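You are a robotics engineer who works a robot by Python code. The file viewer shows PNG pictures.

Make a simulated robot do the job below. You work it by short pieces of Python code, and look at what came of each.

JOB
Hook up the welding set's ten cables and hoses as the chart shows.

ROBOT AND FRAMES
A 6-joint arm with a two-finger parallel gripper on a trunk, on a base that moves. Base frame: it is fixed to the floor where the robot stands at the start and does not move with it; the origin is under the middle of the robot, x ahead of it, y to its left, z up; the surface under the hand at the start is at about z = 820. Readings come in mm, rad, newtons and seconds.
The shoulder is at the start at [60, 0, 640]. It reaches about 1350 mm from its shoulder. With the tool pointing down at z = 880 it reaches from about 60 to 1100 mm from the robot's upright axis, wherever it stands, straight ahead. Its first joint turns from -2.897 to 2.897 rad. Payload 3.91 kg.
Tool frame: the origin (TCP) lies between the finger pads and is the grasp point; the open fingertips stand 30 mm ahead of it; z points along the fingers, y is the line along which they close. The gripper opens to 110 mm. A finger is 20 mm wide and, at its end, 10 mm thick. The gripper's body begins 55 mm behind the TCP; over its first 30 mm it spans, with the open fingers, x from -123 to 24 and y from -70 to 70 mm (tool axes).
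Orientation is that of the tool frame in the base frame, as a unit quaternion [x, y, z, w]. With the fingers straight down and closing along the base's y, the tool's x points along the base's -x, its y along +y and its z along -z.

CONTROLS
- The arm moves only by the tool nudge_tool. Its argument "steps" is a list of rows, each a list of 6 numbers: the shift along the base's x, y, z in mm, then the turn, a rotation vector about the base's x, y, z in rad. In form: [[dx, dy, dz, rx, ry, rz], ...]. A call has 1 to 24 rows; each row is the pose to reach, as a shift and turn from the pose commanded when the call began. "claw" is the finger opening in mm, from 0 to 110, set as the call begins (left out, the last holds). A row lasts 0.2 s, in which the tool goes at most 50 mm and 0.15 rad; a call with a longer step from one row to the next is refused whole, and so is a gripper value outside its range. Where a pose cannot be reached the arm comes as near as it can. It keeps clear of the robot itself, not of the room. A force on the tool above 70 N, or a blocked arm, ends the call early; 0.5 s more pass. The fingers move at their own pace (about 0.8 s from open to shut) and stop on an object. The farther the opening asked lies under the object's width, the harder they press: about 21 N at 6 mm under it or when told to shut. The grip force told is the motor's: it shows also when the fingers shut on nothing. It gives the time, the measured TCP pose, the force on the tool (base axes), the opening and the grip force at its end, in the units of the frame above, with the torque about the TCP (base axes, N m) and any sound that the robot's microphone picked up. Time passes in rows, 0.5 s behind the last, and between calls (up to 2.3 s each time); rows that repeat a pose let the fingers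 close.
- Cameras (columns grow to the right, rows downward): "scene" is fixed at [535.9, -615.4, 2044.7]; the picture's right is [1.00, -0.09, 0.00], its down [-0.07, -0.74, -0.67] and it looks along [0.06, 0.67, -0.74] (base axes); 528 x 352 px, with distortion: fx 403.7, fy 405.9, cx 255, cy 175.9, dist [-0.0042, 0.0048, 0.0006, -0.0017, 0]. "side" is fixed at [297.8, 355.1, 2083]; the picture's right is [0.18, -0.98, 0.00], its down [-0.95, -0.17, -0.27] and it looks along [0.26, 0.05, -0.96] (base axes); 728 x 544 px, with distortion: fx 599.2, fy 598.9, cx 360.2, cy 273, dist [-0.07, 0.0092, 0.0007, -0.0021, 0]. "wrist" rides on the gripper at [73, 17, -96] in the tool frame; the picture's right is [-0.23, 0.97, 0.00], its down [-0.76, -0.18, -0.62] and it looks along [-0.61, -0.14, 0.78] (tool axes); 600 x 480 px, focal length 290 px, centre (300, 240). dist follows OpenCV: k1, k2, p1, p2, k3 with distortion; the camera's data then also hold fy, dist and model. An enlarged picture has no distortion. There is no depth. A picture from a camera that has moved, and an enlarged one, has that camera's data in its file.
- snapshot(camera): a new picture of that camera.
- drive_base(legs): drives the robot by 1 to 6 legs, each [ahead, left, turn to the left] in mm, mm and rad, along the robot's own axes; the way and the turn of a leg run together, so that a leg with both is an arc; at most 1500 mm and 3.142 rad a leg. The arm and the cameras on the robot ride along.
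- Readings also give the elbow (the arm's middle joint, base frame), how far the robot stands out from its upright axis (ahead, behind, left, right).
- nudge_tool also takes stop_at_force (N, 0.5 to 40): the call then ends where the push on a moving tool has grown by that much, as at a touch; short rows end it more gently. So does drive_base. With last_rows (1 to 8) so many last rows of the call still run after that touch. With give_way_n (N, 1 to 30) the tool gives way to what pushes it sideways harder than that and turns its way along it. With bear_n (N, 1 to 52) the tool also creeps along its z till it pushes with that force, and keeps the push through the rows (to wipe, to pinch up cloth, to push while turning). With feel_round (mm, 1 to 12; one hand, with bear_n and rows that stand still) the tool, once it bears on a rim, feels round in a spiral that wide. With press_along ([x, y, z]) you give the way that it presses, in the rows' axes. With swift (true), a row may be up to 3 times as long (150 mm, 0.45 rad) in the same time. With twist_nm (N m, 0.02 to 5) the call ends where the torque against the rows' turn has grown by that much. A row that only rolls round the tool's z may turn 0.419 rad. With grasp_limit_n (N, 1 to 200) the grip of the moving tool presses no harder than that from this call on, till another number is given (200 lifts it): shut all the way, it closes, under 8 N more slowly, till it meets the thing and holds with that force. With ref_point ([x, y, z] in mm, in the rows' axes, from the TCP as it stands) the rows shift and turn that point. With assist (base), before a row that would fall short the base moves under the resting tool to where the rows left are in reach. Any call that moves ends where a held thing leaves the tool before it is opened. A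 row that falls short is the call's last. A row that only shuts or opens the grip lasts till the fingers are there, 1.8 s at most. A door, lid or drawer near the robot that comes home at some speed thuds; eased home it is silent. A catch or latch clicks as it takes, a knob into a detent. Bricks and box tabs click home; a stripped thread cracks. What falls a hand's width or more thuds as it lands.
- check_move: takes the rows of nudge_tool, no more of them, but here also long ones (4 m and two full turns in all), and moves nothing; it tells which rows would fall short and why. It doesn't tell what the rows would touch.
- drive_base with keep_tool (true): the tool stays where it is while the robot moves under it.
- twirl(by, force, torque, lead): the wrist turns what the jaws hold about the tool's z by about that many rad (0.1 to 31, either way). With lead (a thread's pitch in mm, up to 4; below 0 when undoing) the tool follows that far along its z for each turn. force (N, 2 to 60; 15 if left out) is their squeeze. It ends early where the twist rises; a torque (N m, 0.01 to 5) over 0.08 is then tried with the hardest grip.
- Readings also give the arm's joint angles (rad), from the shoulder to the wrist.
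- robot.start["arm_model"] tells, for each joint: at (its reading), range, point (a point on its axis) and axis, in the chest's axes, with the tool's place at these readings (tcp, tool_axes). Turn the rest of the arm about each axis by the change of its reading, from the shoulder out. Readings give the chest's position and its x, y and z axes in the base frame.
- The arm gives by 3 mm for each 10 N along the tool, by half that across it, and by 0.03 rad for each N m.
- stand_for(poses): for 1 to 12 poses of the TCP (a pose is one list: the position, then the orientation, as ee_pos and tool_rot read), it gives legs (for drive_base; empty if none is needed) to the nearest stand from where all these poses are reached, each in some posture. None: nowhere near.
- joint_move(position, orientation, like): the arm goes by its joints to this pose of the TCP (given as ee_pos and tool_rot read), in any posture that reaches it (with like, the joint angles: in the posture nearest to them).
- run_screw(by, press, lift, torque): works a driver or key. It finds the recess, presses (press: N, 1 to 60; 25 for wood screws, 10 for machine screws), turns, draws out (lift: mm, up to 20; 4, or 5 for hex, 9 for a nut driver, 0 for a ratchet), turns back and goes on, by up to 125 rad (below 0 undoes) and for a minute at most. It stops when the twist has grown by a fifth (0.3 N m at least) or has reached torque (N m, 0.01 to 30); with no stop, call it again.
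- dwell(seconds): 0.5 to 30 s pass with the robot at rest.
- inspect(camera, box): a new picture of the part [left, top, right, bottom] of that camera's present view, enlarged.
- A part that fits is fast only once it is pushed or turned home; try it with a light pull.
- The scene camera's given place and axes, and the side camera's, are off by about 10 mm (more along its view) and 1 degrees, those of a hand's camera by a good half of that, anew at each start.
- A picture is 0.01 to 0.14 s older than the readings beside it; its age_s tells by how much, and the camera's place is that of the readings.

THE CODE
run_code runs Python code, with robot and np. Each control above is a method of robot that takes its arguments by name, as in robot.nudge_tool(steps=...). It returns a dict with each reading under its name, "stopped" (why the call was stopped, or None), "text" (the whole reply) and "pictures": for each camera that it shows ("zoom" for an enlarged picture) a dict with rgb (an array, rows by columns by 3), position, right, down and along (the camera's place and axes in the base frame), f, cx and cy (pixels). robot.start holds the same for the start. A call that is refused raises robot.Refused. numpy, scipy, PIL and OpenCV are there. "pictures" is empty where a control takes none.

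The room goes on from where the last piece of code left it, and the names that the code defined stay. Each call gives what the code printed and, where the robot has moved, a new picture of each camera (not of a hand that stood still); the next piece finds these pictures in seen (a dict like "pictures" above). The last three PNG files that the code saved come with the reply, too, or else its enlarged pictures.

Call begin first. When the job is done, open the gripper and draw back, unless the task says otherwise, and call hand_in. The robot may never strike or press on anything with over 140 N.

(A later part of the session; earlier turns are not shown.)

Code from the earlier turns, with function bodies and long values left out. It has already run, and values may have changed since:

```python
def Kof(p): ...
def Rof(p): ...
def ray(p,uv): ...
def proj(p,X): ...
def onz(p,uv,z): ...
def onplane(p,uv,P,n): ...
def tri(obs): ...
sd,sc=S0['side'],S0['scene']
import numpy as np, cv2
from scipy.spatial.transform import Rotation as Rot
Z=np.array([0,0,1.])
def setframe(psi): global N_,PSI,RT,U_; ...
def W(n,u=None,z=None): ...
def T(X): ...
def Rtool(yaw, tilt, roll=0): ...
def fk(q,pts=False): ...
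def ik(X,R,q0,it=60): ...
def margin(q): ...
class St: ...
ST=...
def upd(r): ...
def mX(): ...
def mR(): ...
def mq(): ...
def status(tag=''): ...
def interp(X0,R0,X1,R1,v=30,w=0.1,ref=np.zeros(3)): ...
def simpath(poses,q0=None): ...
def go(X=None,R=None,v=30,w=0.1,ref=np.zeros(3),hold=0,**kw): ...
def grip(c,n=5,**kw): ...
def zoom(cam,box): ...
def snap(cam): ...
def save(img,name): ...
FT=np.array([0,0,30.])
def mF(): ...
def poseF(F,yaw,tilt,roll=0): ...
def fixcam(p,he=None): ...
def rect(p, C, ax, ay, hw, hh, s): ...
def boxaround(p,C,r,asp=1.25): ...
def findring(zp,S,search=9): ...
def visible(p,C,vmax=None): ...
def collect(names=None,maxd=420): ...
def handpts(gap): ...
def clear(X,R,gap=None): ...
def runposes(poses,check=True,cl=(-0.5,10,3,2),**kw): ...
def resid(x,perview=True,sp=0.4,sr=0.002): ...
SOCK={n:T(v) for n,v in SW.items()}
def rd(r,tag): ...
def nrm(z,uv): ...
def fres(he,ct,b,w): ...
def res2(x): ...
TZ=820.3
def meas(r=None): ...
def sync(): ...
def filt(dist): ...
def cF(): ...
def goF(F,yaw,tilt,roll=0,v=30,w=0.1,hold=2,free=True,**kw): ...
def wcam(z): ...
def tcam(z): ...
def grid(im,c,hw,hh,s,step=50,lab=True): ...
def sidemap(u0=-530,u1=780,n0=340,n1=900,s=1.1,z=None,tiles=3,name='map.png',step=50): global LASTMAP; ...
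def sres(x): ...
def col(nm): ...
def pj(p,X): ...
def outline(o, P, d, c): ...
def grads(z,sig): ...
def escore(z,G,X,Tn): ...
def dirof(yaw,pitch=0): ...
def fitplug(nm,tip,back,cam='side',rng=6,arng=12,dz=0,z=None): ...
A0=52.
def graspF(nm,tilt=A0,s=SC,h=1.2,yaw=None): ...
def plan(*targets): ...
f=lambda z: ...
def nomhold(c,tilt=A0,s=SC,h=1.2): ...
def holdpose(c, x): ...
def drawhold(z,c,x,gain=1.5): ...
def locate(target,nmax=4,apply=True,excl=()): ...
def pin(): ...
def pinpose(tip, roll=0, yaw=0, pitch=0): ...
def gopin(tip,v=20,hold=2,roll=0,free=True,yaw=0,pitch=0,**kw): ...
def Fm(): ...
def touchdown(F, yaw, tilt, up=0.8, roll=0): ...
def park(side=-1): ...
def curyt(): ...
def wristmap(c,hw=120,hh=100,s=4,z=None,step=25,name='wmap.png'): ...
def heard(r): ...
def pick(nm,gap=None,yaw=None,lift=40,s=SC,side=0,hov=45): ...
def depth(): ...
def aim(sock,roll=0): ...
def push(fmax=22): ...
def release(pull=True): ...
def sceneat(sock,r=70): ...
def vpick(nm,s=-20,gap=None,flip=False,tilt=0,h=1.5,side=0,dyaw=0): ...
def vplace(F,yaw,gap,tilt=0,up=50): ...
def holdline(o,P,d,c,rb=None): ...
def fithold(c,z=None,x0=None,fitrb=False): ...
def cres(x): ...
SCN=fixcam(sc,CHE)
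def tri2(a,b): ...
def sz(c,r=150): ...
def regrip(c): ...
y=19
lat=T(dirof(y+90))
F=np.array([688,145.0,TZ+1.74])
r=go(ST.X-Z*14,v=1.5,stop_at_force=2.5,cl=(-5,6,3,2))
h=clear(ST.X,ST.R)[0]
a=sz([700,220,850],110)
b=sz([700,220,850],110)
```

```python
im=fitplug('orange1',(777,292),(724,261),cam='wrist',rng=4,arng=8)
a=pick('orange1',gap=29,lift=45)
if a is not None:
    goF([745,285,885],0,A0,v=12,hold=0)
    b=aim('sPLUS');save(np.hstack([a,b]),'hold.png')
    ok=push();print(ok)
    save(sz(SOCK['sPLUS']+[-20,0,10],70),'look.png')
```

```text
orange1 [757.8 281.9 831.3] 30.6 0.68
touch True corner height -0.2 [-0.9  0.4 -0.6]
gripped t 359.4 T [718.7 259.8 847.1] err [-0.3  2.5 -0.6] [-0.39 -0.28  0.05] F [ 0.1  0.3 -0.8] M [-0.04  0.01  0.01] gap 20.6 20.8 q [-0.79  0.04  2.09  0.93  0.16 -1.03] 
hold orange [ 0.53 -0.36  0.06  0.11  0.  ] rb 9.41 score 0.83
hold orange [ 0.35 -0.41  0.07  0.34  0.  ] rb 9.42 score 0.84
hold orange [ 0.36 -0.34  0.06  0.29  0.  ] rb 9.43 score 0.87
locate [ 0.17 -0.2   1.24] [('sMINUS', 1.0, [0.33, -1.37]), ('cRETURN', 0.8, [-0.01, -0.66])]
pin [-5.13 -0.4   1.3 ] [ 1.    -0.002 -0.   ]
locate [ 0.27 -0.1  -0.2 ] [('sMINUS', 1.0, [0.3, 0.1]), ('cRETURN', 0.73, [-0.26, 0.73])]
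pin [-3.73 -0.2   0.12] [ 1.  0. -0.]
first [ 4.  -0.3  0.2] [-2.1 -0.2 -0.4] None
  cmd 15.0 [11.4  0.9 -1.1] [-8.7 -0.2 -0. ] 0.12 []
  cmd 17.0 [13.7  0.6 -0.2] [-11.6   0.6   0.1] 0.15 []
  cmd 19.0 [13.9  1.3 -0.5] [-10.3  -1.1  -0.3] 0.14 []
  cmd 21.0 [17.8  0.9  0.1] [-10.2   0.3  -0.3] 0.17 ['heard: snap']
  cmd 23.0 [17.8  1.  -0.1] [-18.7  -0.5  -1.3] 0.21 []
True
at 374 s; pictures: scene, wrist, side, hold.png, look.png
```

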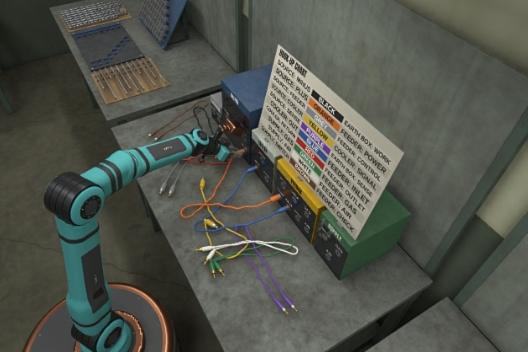

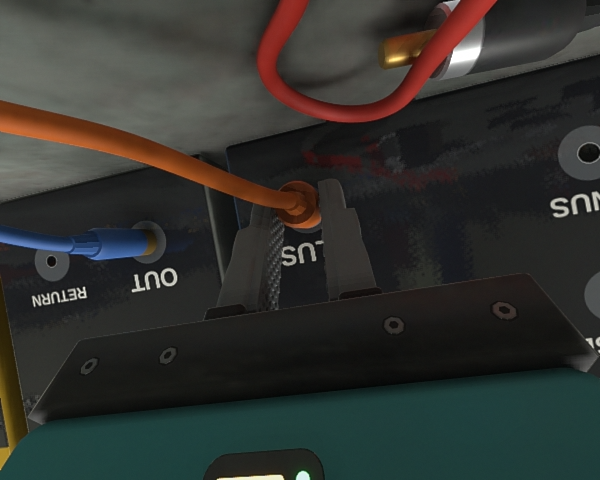

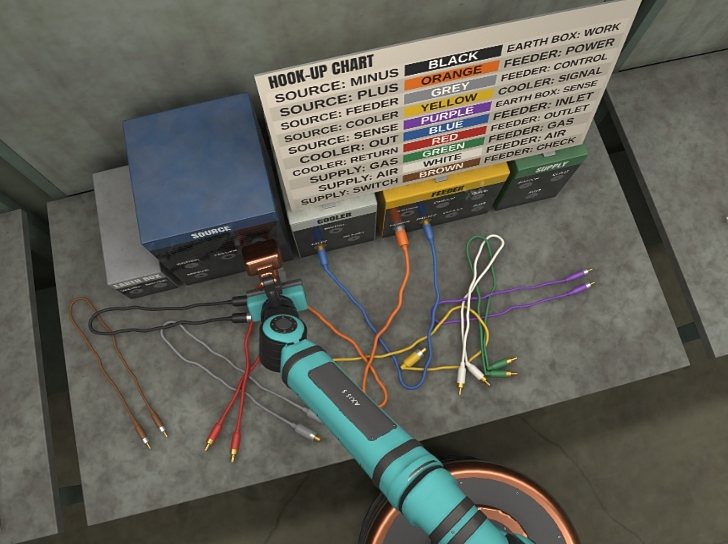

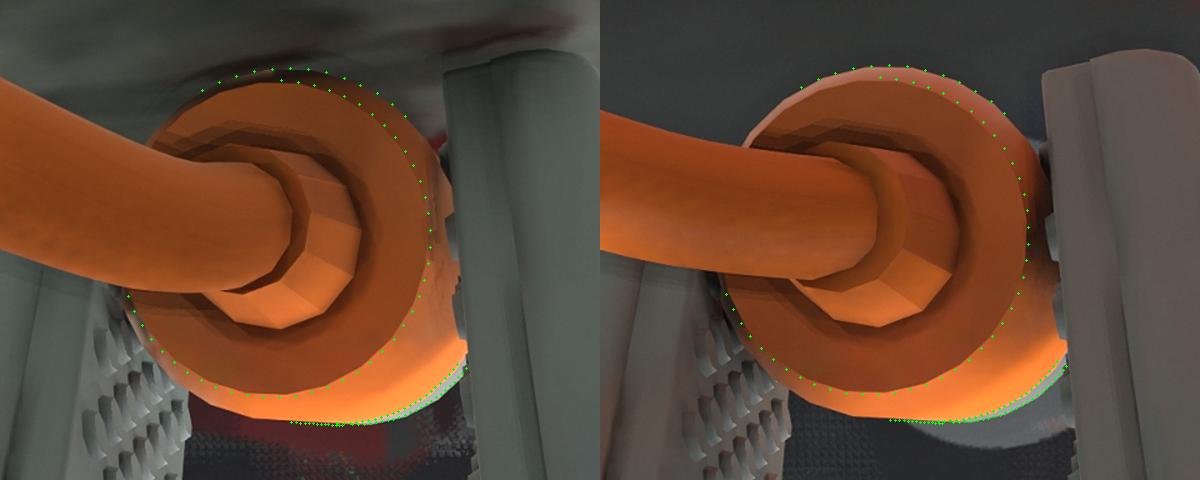

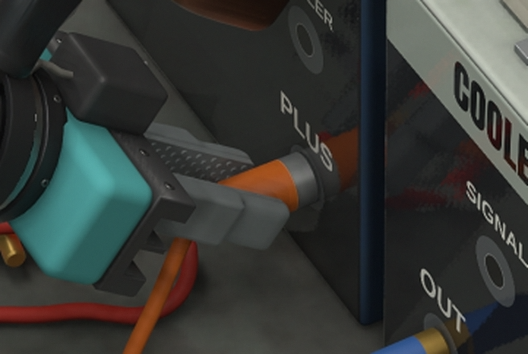

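```python
if release():
    goF([700,290,980],0,40,v=25,hold=0)
    park();sidemap()
```

```text
pull 1 [17.9  1.   0. ] [ 5.1  0.9 -1.4] []
released t 379.2 T [766.8 292.1 915.5] err [-1.2  1.5 -1. ] [-0.2  -0.02  0.01] F [-0.4  0.2 -0.2] M [ 0.01  0.01 -0.02] gap 33.7 0.1 q [-0.95  0.11  1.88 -0.97  0.51  1.24] 
at 387 s; pictures: scene, wrist, side, map.png
```

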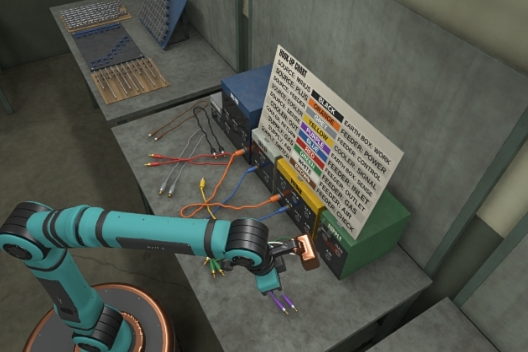

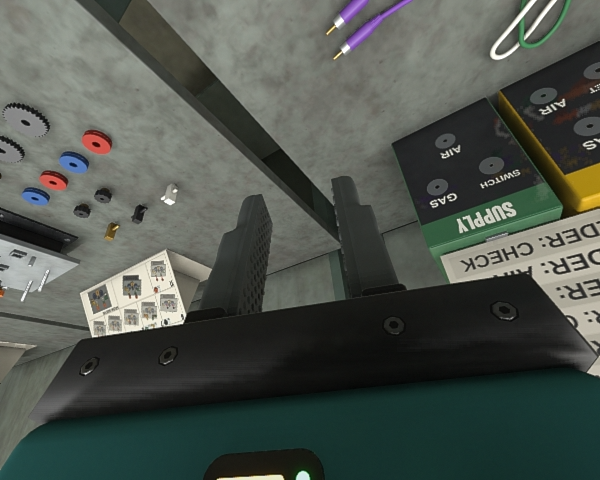

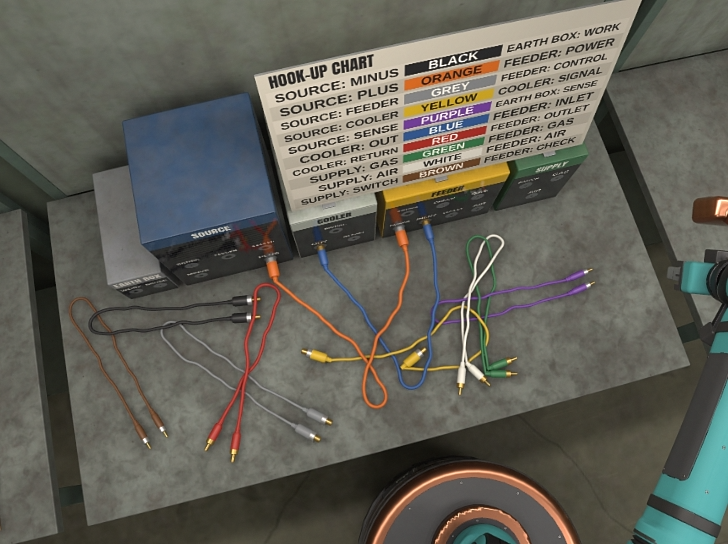

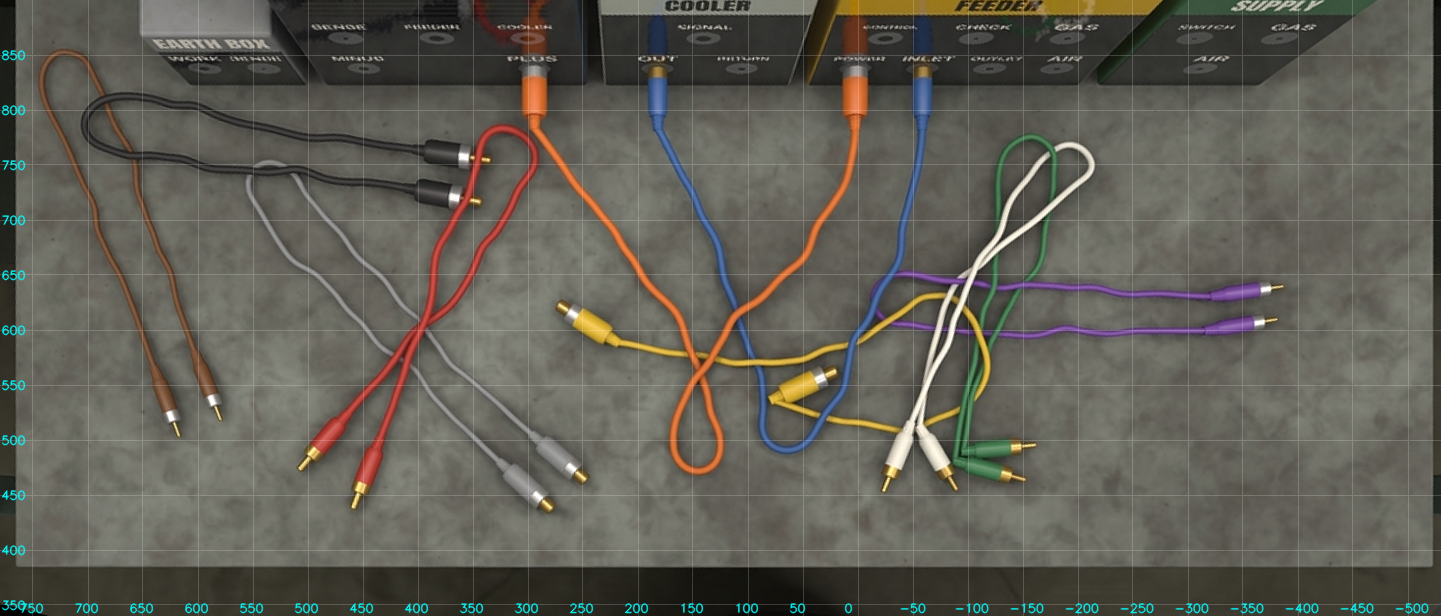

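```python
plan(([700,-220,1000],60,0),([738,-204,950],133,0),([738,-204,822],133,0),([640,-130,1100],133,0),([620,-130,1350],133,0),([755,-240,1300],133,0),([400,-390,830],133,0))
goF([700,-220,1000],60,0,v=40,w=.13,hold=0,claw=16)
goF([725,-190,930],133,0,v=30,w=.13);status()
wristmap((735,-190),hw=80,hh=70,s=6,z=TZ+3,step=10);
```

```text
[ 700 -220 1000] [60  0] margin 0.49 dq 0.07 [-0.13  0.14  1.49  0.    1.51 -1.34] minJ6 1.36 [180. 255.  90.  29.]
[ 738 -204  950] [133   0] margin 0.42 dq 0.10 [-0.17  0.19  1.51  0.    1.44 -2.58] minJ6 1.44 [130. 205.  55.  18.]
[ 738 -204  822] [133   0] margin 0.42 dq 0.05 [-0.17  0.23  1.7   0.    1.21 -2.58] minJ6 1.21 [ 2. 77. 55. 18.]
[ 640 -130 1100] [133   0] margin 0.33 dq 0.05 [-0.24  0.02  1.45  0.    1.68 -2.5 ] minJ6 1.25 [ 27. 102.  64.  27.]
[ 620 -130 1350] [133   0] margin -0.24 dq 0.14 [-0.24  0.22  0.67  0.    2.24 -2.51] minJ6 1.73 [307. 382. 155. 118.]
[ 755 -240 1300] [133   0] margin -9.00 dq 0.12 [-0.12  0.52  0.35  0.    2.28 -2.62] minJ6 2.25 [480. 555.  38.   1.]
[ 400 -390  830] [133   0] margin -0.21 dq 0.22 [ 0.39 -0.11  2.08  0.    1.17 -3.13] minJ6 1.17 [10. 95. 55. 18.]
big pose error [-4.1 -0.2 -0.9]
 t 392.8 T [ 725.7 -190.5  960.5] err [ 0.3 -0.2  0.2] [-0.25  0.01  0.11] F [0.  1.  0.4] M [ 0.03 -0.01  0.01] gap 15.8 0.0 q [-0.18  0.16  1.59 -0.    1.39 -2.56]
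at 393 s; pictures: scene, wrist, side, wmap.png
```

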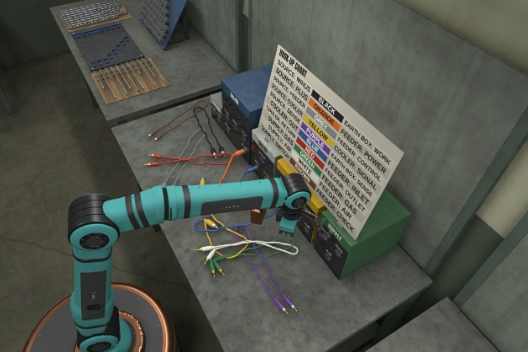

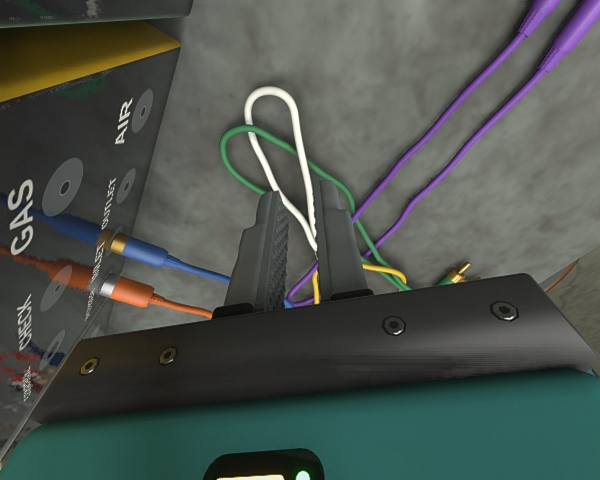

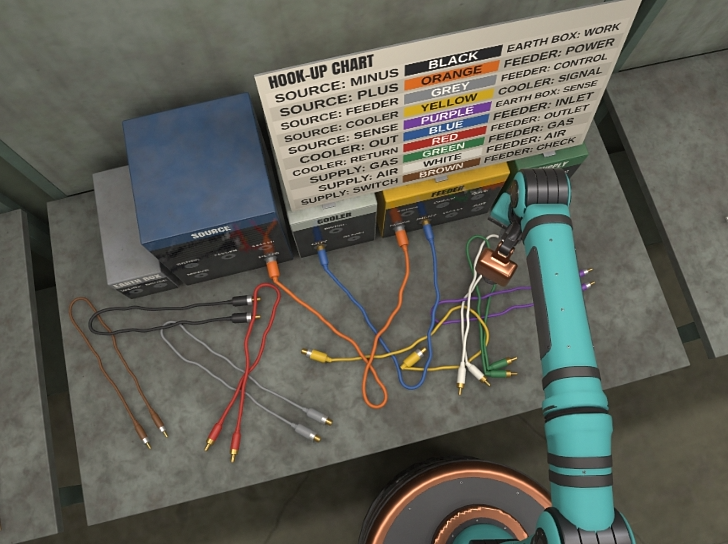

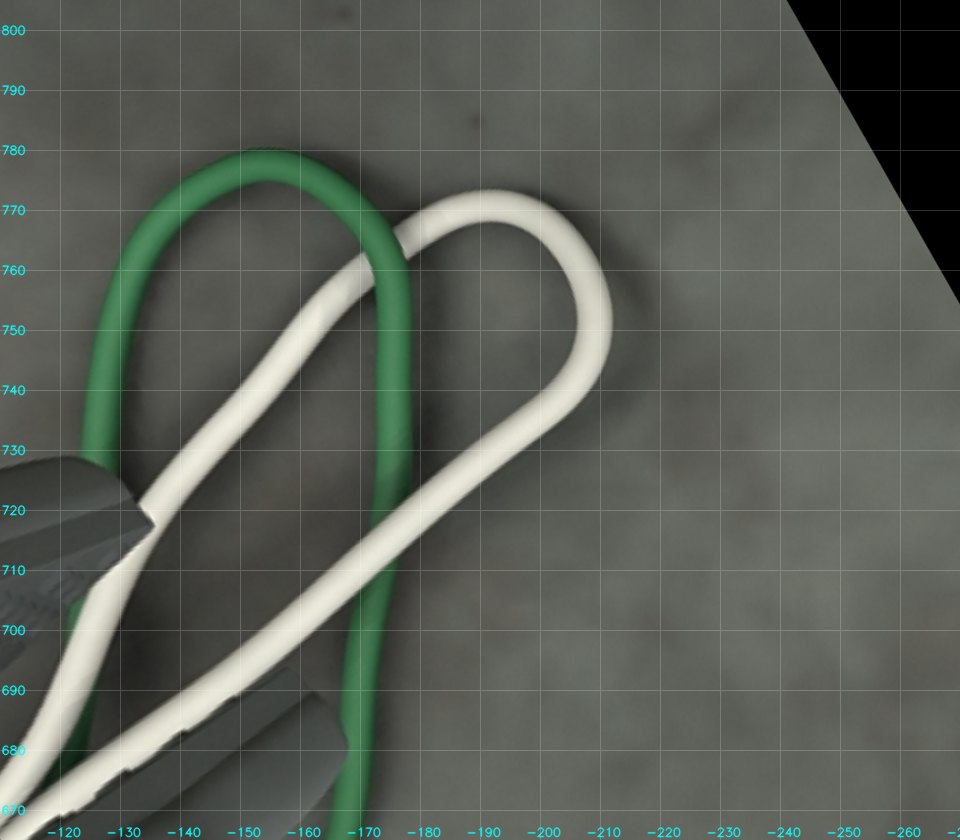

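```python
lib17=r'''
def goF(F,yaw,tilt,roll=0,v=30,w=0.1,hold=2,free=True,**kw):
    X,R=poseF(F,yaw,tilt,roll);d=np.linalg.norm(X-ST.X)+200*Rot.from_matrix(R@ST.R.T).magnitude()
    r=go(X,R,v=v,w=w,ref=FT,hold=hold,**kw)
    if r['stopped']: status('!!')
    elif free and hold>=2: filt(d)
    else: ST.var+=min(0.3,d*0.0012)
    return r
def pinch(n,u,yaw,tilt=0,gap=16,hov=40):
    F=np.array([n,u,TZ+10*abs(np.sin(np.radians(tilt)))])
    goF(F+[0,0,hov],yaw,tilt,v=25,hold=2,claw=gap)
    if ST.r['stopped']:return False
    goF(F+[0,0,14],yaw,tilt,v=10,hold=2)
    if ST.r['stopped']:return False
    r=go(ST.X-Z*17,v=1.7,stop_at_force=2.5,cl=(-5,6,3,2));h=clear(ST.X,ST.R)[0];print('touch',bool(r['stopped']),round(h,1))
    if h>1.8: return False
    go(ST.X+Z*.6,hold=1,cl=(-5,6,3,2));grip(0,5,cl=(-5,6,3,2));status('pinched')
    return ST.r['finger_gap']>2.5
'''
open('/workdir/lib17.py','w').write(lib17);exec(lib17)
ok=pinch(737.5,-201.5,135,gap=15);print(ok)
ims=[zoom('wrist',[230,130,370,242])['rgb']]
if ok:
    plan(([720,-190,900],135,0),([660,-150,1020],135,-15),([600,-120,1150],135,-25),([580,-110,1320],120,-30,25),([640,-170,1330],70,10,45),([755,-240,1320],23,45))
    goF([720,-190,900],135,0,v=10,hold=0,cl=(-5,6,3,2));goF([660,-150,1020],135,-15,v=12,hold=2);status()
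    ims.append(zoom('wrist',[230,130,370,242])['rgb'])
save(np.hstack(ims),'two.png');save(sz([600,-110,870],220),'look.png')
```

```text
touch True -1.5
pinched t 399.4 T [ 739.5 -201.2  849. ] err [ 0.4 -0.3 -0.4] [0. 0. 0.] F [-0.2  0.3  1. ] M [-0.01  0.   -0.03] gap 4.7 20.6 q [-0.17  0.22  1.71  0.    1.21 -2.61] 
True
[ 720 -190  900] [135   0] margin 0.40 dq 0.04 [-0.18  0.17  1.64  0.    1.34 -2.6 ] minJ6 1.25 [ 26. 101.  71.  24.]
[ 660 -150 1020] [135 -15] margin 0.43 dq 0.05 [-0.28 -0.04  1.68 -0.16  1.3  -2.47] minJ6 1.30 [103. 173.  97.  53.]
[ 600 -120 1150] [135 -25] margin 0.54 dq 0.03 [-0.37 -0.17  1.59 -0.29  1.4  -2.41] minJ6 1.32 [218. 260. 158. 125.]
[ 580 -110 1320] [120 -30  25] margin -0.04 dq 0.09 [-0.53  0.04  1.09 -0.75  2.04 -2.44] minJ6 1.50 [349. 369. 211. 164.]
[ 640 -170 1330] [70 10 45] margin -9.00 dq 0.60 [-0.1   0.63  0.21  1.28  2.95 -0.27] minJ6 2.12 [491. 496. 146. -32.]
[ 755 -240 1320] [23 45] margin -9.00 dq 0.55 [ 0.05  0.95 -0.67  0.71  2.16 -0.26] minJ6 2.16 [493. 522.  57. -22.]
 t 405.1 T [ 653.9 -146.8 1048.9] err [-0.2 -0.7 -0. ] [ 0.07  0.14 -0.09] F [-0.5  0.2 -1.2] M [-0.01 -0.01 -0.02] gap 5.0 21.0 q [-0.28 -0.05  1.68 -0.16  1.31 -2.48]
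at 406 s; pictures: scene, wrist, side, two.png, look.png
```

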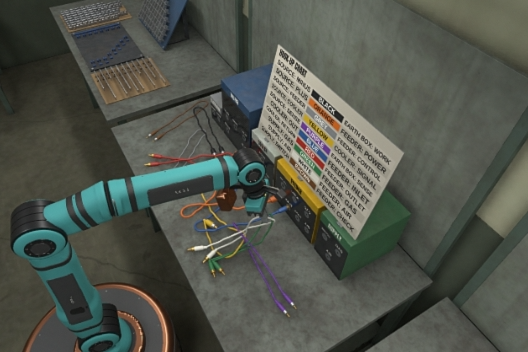

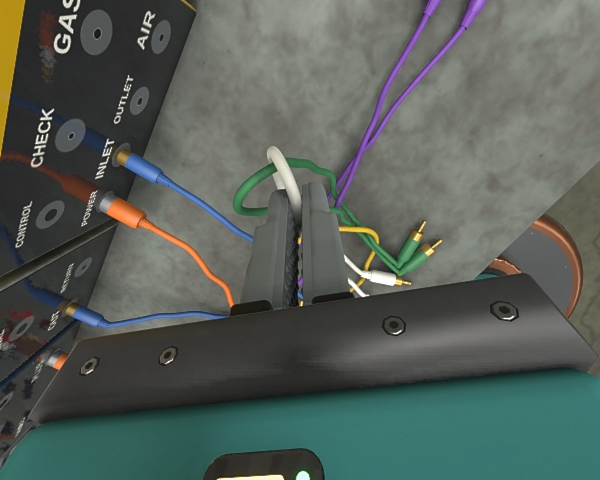

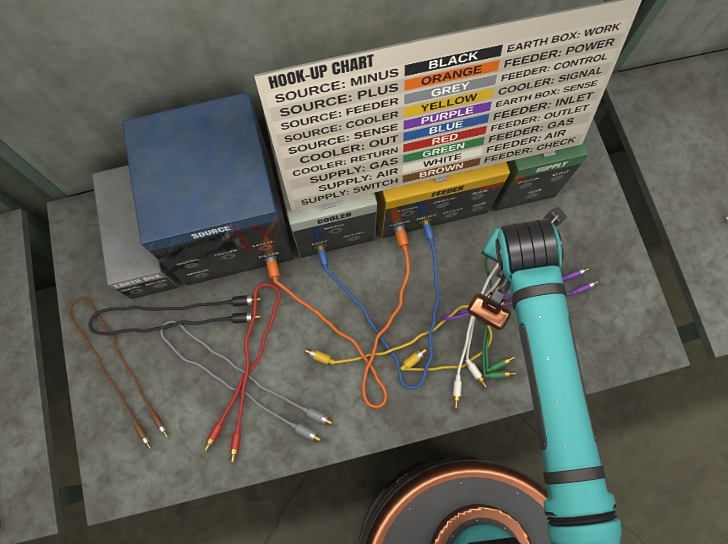

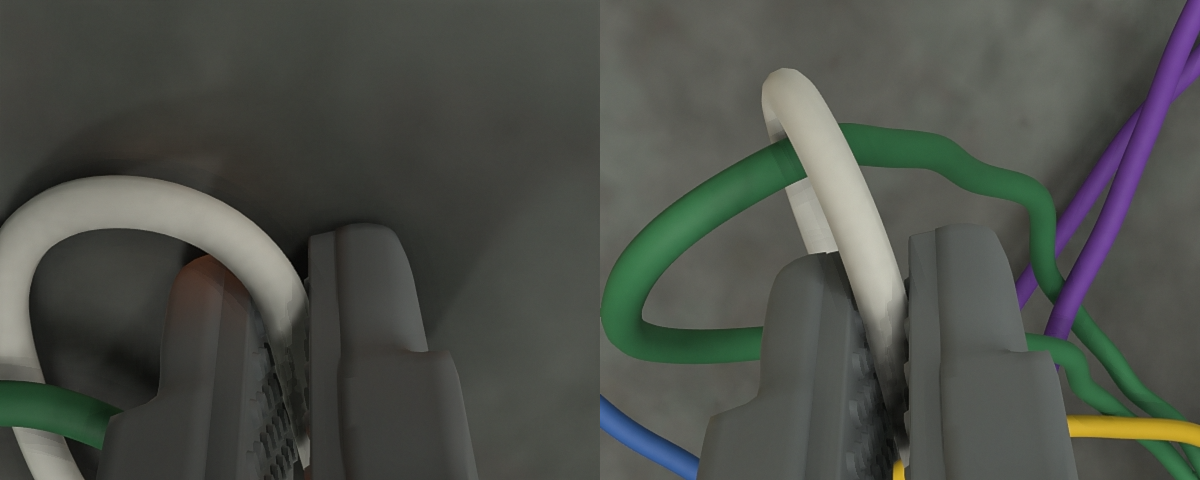

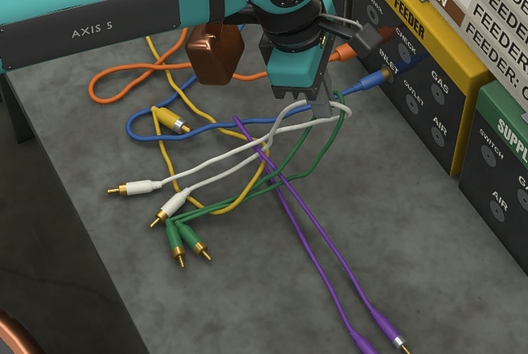

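```python
plan(([640,-140,1130],135,-30),([600,-120,1210],135,-40,-10),([590,-115,1330],130,-40,-20))
goF([640,-140,1130],135,-30,v=10,hold=2);status()
a=sz([600,-110,950],260)
goF([600,-120,1200],135,-40,-10,v=10,hold=2);status()
b=sz([600,-110,950],260);save(np.hstack([a,b]),'two.png')
```

```text
[ 640 -140 1130] [135 -30] margin 0.54 dq 0.04 [-0.36 -0.14  1.61 -0.35  1.28 -2.39] minJ6 1.28 [219. 257. 153. 121.]
[ 600 -120 1210] [135 -40 -10] margin 0.64 dq 0.03 [-0.4  -0.26  1.61 -0.38  1.18 -2.28] minJ6 1.18 [324. 328. 179. 165.]
[ 590 -115 1330] [130 -40 -20] margin 0.71 dq 0.05 [-0.39 -0.22  1.36 -0.32  1.3  -2.2 ] minJ6 1.20 [405. 387. 213. 214.]
 t 409.2 T [ 630.9 -129.8 1156.4] err [ 0.6 -0.1  0.2] [ 0.07 -0.   -0.04] F [-0.6 -0.1 -1.2] M [-0.   -0.01 -0.01] gap 5.0 21.1 q [-0.36 -0.14  1.61 -0.35  1.28 -2.38] 
 t 412.1 T [ 582.9 -107.8 1223.2] err [-0.3  0.6  0.3] [-0.04 -0.06  0.16] F [-0.2  0.1 -1.2] M [-0.03  0.01  0.  ] gap 5.0 20.8 q [-0.4  -0.27  1.64 -0.39  1.16 -2.28]
at 412 s; pictures: scene, wrist, side, two.png
```

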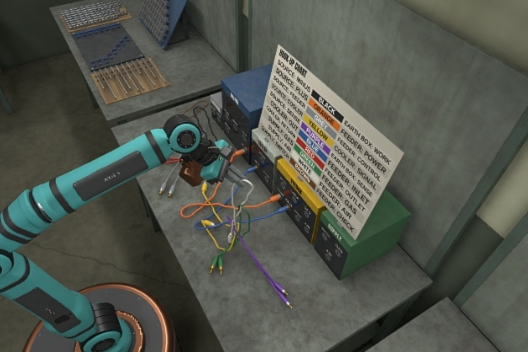

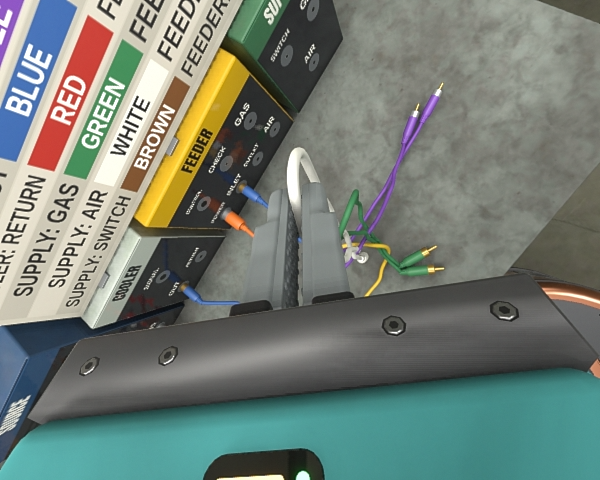

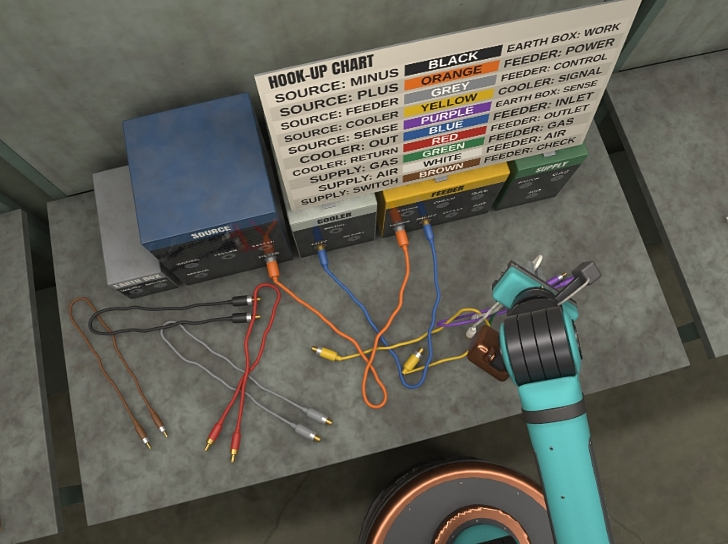

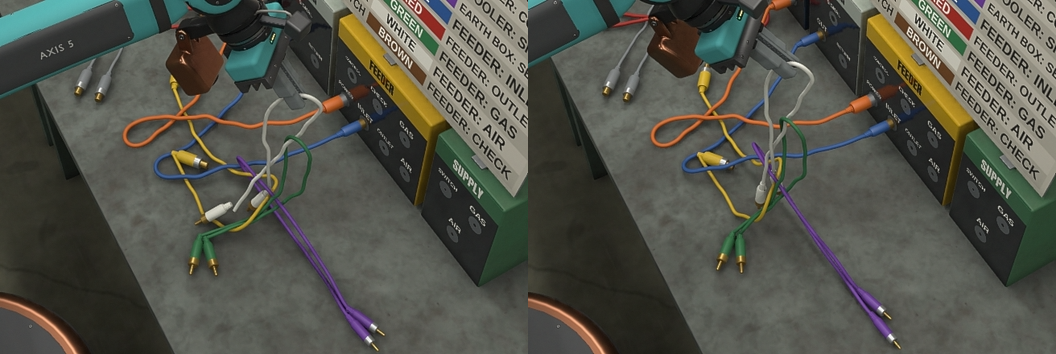

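```python
a=sz([580,-110,940],130)
goF([595,-118,1260],133,-40,-15,v=8,hold=2);status()
b=sz([580,-110,960],150)
goF([590,-115,1330],130,-40,-20,v=8,hold=2);status()
c=sz([580,-110,980],180);save(np.hstack([a,b,c]),'two.png')
```

```text
t 416.9 T [ 577.  -108.9 1283.2] err [-0.3 -0.5  0.5] [0.05 0.02 0.07] F [ 0.7  0.5 -2.1] M [0. 0. 0.] gap 5.0 21.3 q [-0.39 -0.26  1.52 -0.34  1.22 -2.26] 
 t 419.5 T [ 570.2 -105.3 1352.2] err [-0.7 -0.   0.3] [-0.11  0.19 -0.03] F [ 0.3  1.  -1.7] M [ 0.   -0.04 -0.03] gap 5.0 21.0 q [-0.39 -0.22  1.36 -0.32  1.31 -2.21]
at 420 s; pictures: scene, wrist, side, two.png
```

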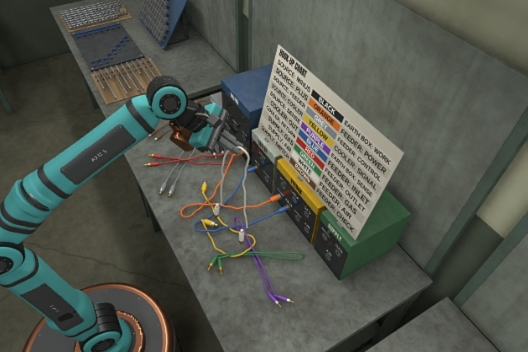

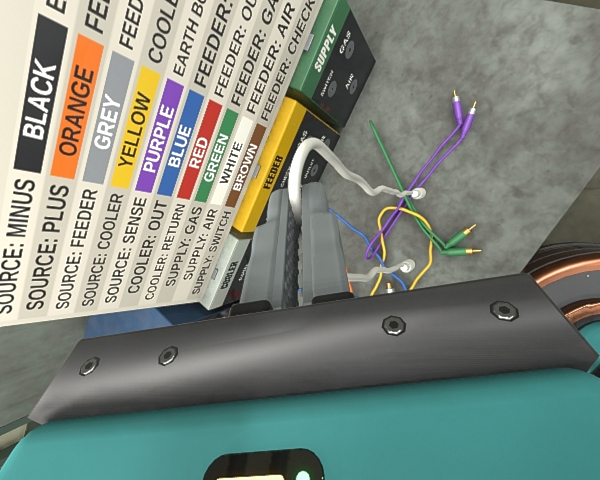

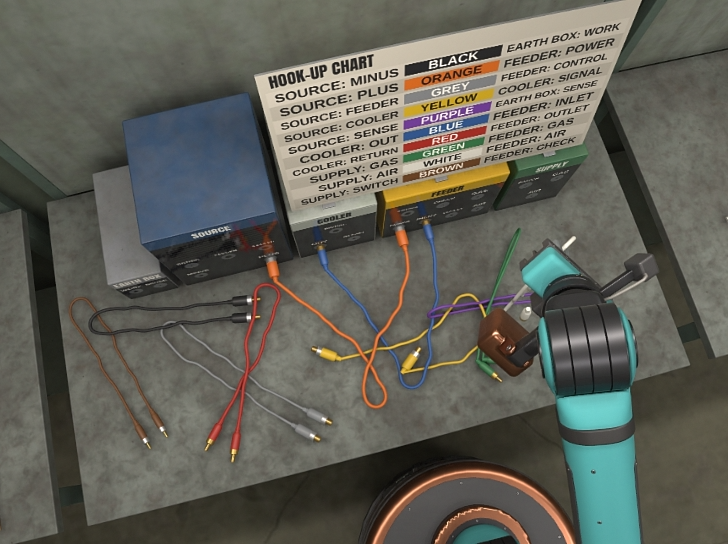

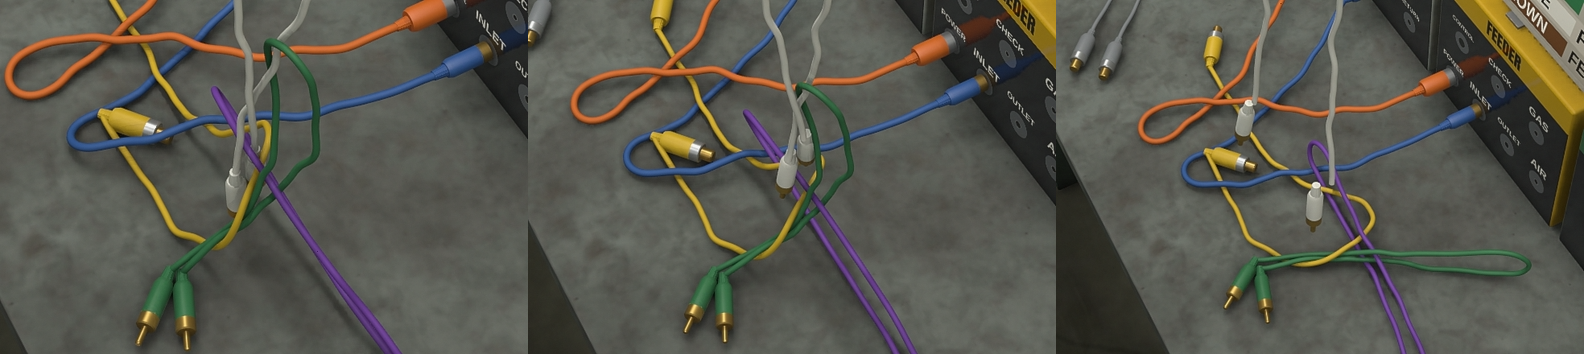

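```python
P_=[([620,-300,1310],100,-15,-45),([760,-420,1260],90,0,-55),([765,-420,1195],90,0,-55),([640,-435,1150],90,0,-50),([520,-450,1050],90,0,-40),([440,-460,920],90,0,-20),([420,-462,835],90,0,0)]
plan(*P_)
goF(*P_[0],v=10,w=.05,hold=0);goF(*P_[1],v=8,w=.05,hold=2);upd(robot.dwell(seconds=2));status()
save(sz([720,-400,950],220),'look.png')
```

```text
[ 620 -300 1310] [100 -15 -45] margin 0.74 dq 0.09 [ 0.13 -0.13  1.34  0.29  1.16 -2.19] minJ6 1.16 [479. 480. 195. 216.]
[ 760 -420 1260] [ 90   0 -55] margin 0.68 dq 0.05 [ 0.23  0.14  1.19  0.61  1.05 -2.32] minJ6 1.05 [429. 431.  57.  93.]
[ 765 -420 1195] [ 90   0 -55] margin 0.59 dq 0.05 [ 0.23  0.11  1.35  0.66  0.95 -2.41] minJ6 0.95 [364. 366.  52.  88.]
[ 640 -435 1150] [ 90   0 -50] margin 0.46 dq 0.05 [ 0.37 -0.02  1.56  0.69  1.03 -2.55] minJ6 0.96 [320. 331.  76. 111.]
[ 520 -450 1050] [ 90   0 -40] margin 0.32 dq 0.04 [ 0.51 -0.11  1.77  0.62  1.1  -2.68] minJ6 1.05 [222. 250. 999. 221.]
[ 440 -460  920] [ 90   0 -20] margin 0.32 dq 0.05 [ 0.54 -0.09  1.92  0.31  1.13 -2.64] minJ6 1.11 [ 95. 157. 999. 331.]
[ 420 -462  835] [90  0  0] margin 0.41 dq 0.08 [ 0.45 -0.    1.96  0.    1.19 -2.45] minJ6 1.14 [ 15.  90. 999. 360.]
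 t 435.6 T [ 735.2 -419.6 1276.9] err [-0.   0.  -0.3] [-0.01  0.03  0.04] F [-0.4 -0.2 -1.3] M [-0.04 -0.   -0.01] gap 5.0 20.9 q [ 0.23  0.13  1.21  0.61  1.05 -2.33] 
Traceback (most recent call last):
  File "code69", line 5, in <module>
    save(sz([720,-400,950],220),'look.png')
         ~~^^^^^^^^^^^^^^^^^^^^
  File "code52", line 4, in sz
    return zoom('scene',[uv[0]-1.5*h,uv[1]-h,uv[0]+1.5*h,uv[1]+h])['rgb']
           ~~~~^^^^^^^^^^^^^^^^^^^^^^^^^^^^^^^^^^^^^^^^^^^^^^^^^^^
Refused: 355.61785812386046 is not a number from 0 to 352
at 436 s; pictures: scene, wrist, side
```

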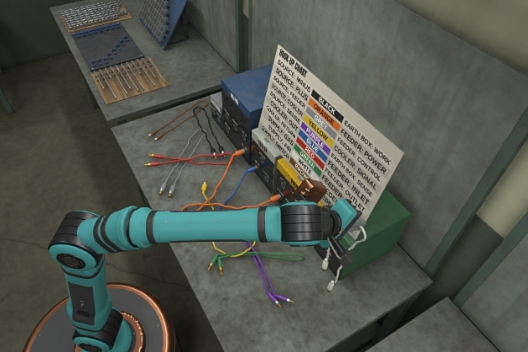

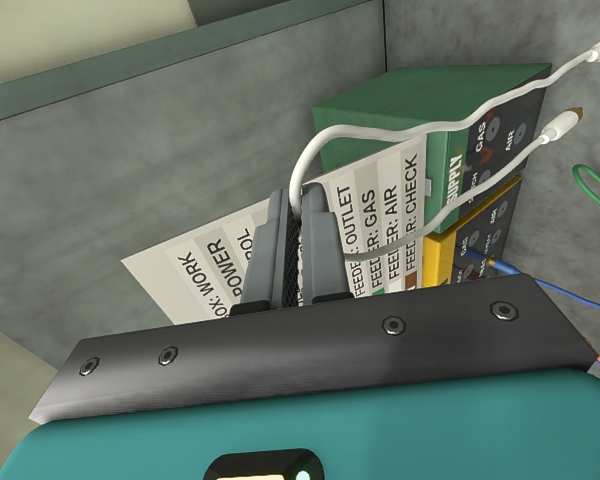

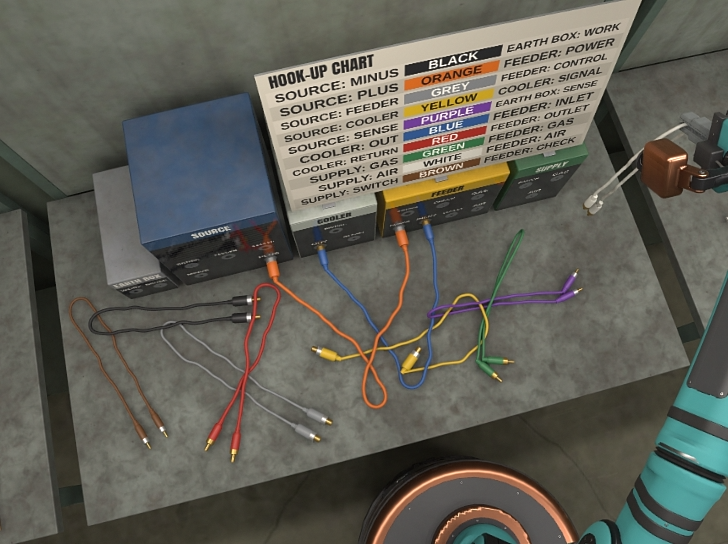

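```python
def sz(c,r=150):
    uv=proj(SCN,W(c))[0];h=min(175,r*sc['f']/np.linalg.norm(W(c)-sc['position']))
    uv=np.clip(uv,[1.5*h,h],[528-1.5*h,352-h])
    return zoom('scene',np.clip([uv[0]-1.5*h,uv[1]-h,uv[0]+1.5*h,uv[1]+h],0,[528,352,528,352]))['rgb']
print(tri2((590,201),(325,264)),tri2((595,208),(331,286)),tri2((590,201),(331,286)),tri2((595,208),(325,264)))
ims=[sz([720,-400,950],220)]
upd(robot.dwell(seconds=0.5));ims.append(sz([720,-400,950],220))
upd(robot.dwell(seconds=4));ims.append(sz([720,-400,950],220))
save(np.hstack(ims),'two.png')
```

```text
(array([ 745., -358.,  987.]), [0.8, 0.8]) (array([ 749., -400.,  914.]), [0.6, 0.6]) (array([ 762., -397.,  905.]), [8.3, 8.3]) (array([ 733., -361.,  996.]), [6.3, 6.3])
at 443 s; pictures: scene, wrist, side, two.png
```

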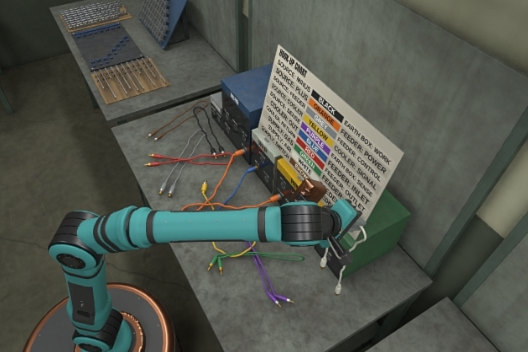

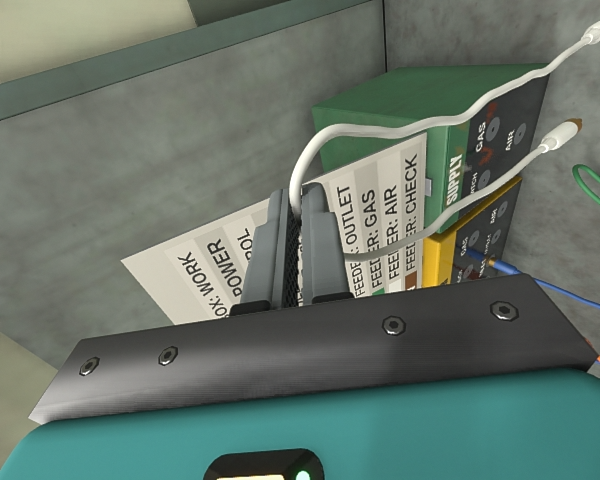

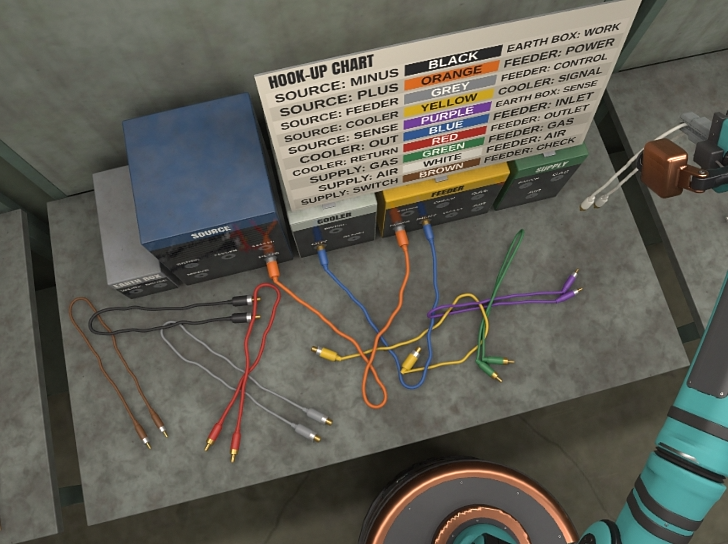

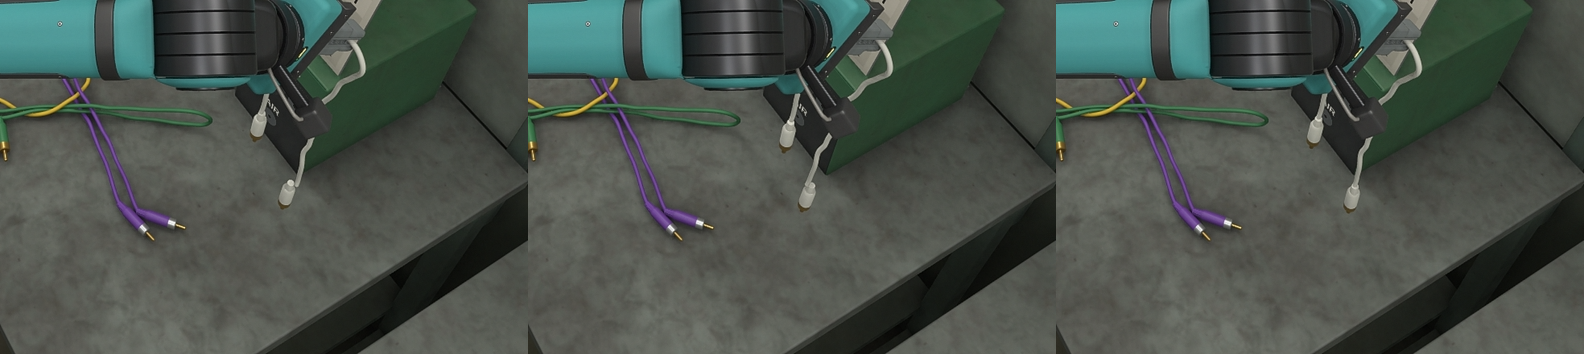

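```python
P_=[([812,-465,1215],90,0,-55),([800,-465,1140],90,0,-55),([680,-465,1115],90,0,-50),([550,-465,1030],90,0,-40),([460,-465,920],90,0,-20),([425,-465,835],90,0,0)]
plan(*P_);ims=[]
for i,p in enumerate(P_):
    goF(*p,v=8,w=.05,hold=0 if i<5 else 2)
    if i in(1,3,5):ims.append(sz([680,-430,900],220))
status();save(np.hstack(ims),'two.png')
```

```text
[ 812 -465 1215] [ 90   0 -55] margin 0.64 dq 0.04 [ 0.24  0.24  1.14  0.64  1.01 -2.36] minJ6 1.01 [384. 386. 999.  51.]
[ 800 -465 1140] [ 90   0 -55] margin 0.51 dq 0.07 [ 0.25  0.2   1.34  0.71  0.9  -2.49] minJ6 0.90 [309. 311. 999.  55.]
[ 680 -465 1115] [ 90   0 -50] margin 0.42 dq 0.04 [ 0.36  0.05  1.53  0.7   0.98 -2.58] minJ6 0.91 [285. 296. 999.  86.]
[ 550 -465 1030] [ 90   0 -40] margin 0.32 dq 0.04 [ 0.48 -0.06  1.76  0.62  1.06 -2.68] minJ6 0.99 [202. 230. 999. 196.]
[ 460 -465  920] [ 90   0 -20] margin 0.33 dq 0.05 [ 0.51 -0.07  1.89  0.31  1.12 -2.61] minJ6 1.07 [ 95. 157. 999. 303.]
[ 425 -465  835] [90  0  0] margin 0.43 dq 0.08 [ 0.45  0.01  1.95  0.    1.19 -2.44] minJ6 1.14 [ 15.  90. 999. 355.]
 t 467.1 T [ 423.2 -465.7  864.5] err [-0.3 -0.1 -0.1] [-0.15 -0.02 -0.08] F [-0.2 -0.4 -0.6] M [ 0.02 -0.01 -0.02] gap 4.7 21.2 q [ 0.45  0.    1.95 -0.    1.18 -2.44]
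at 467 s; pictures: scene, wrist, side, two.png
```

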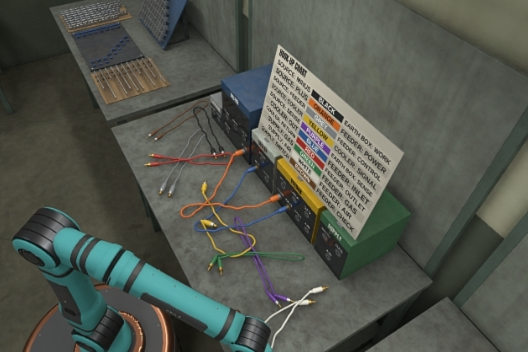

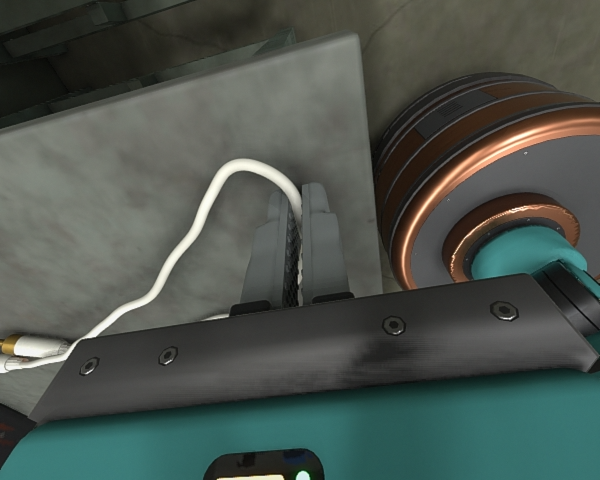

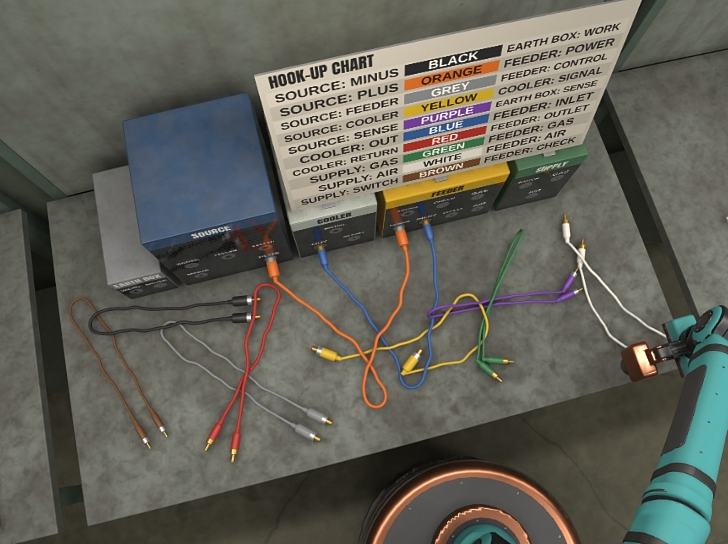

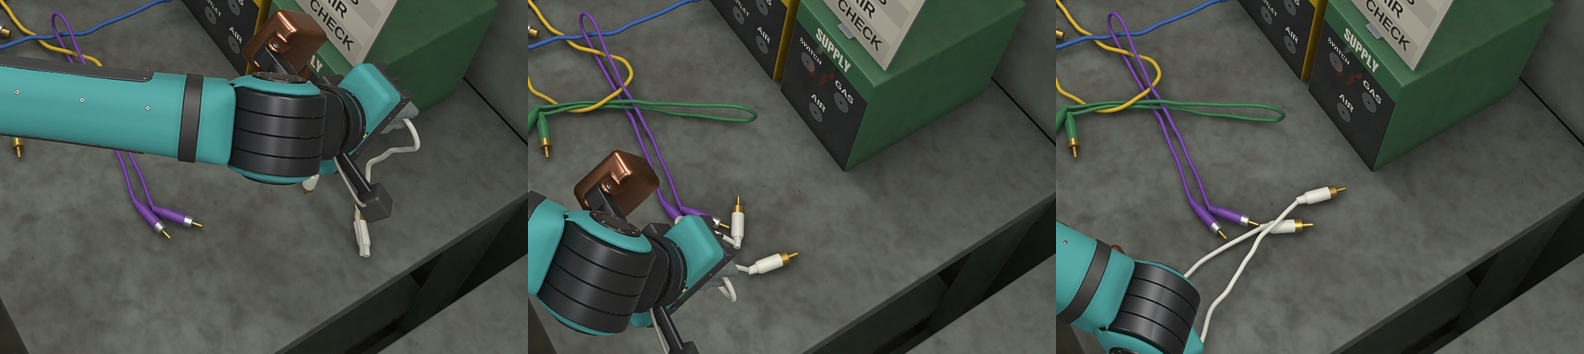

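```python
def park(u=None):
    F=cF();y,t=curyt()
    if F[2]<1000: goF([min(F[0],660),F[1],1020],y,t,v=40,hold=0)
    u=np.clip(F[1],-300,300) if u is None else u
    goF([250,u,1080],float(np.clip(y,-45,45)),-10,v=45,w=0.13,hold=2)
goF([425,-465,824],90,0,v=6,hold=1);grip(20,4);goF([425,-465,880],90,0,v=12,hold=0)
plan(([425,-465,1020],90,0),([250,-300,1080],45,-10))
park();status();sidemap(-530,330,370,860,s=1.6,tiles=3,step=50);
```

```text
[ 425 -465 1020] [90  0] margin 0.48 dq 0.05 [ 0.45 -0.03  1.65  0.    1.53 -2.44] minJ6 1.32 [ 88. 163. 999. 361.]
[ 250 -300 1080] [ 45 -10] margin 0.32 dq 0.08 [ 0.41 -0.43  1.88 -0.18  1.68 -1.64] minJ6 1.53 [205. 279. 423. 359.]
 t 476.9 T [ 255.5 -295.2 1110.2] err [0.4 0.3 0.2] [-0.11 -0.01 -0.14] F [0.  0.3 0.6] M [-0.    0.02 -0.01] gap 19.9 0.0 q [ 0.4  -0.43  1.88 -0.18  1.68 -1.63]
at 477 s; pictures: scene, wrist, side, map.png
```

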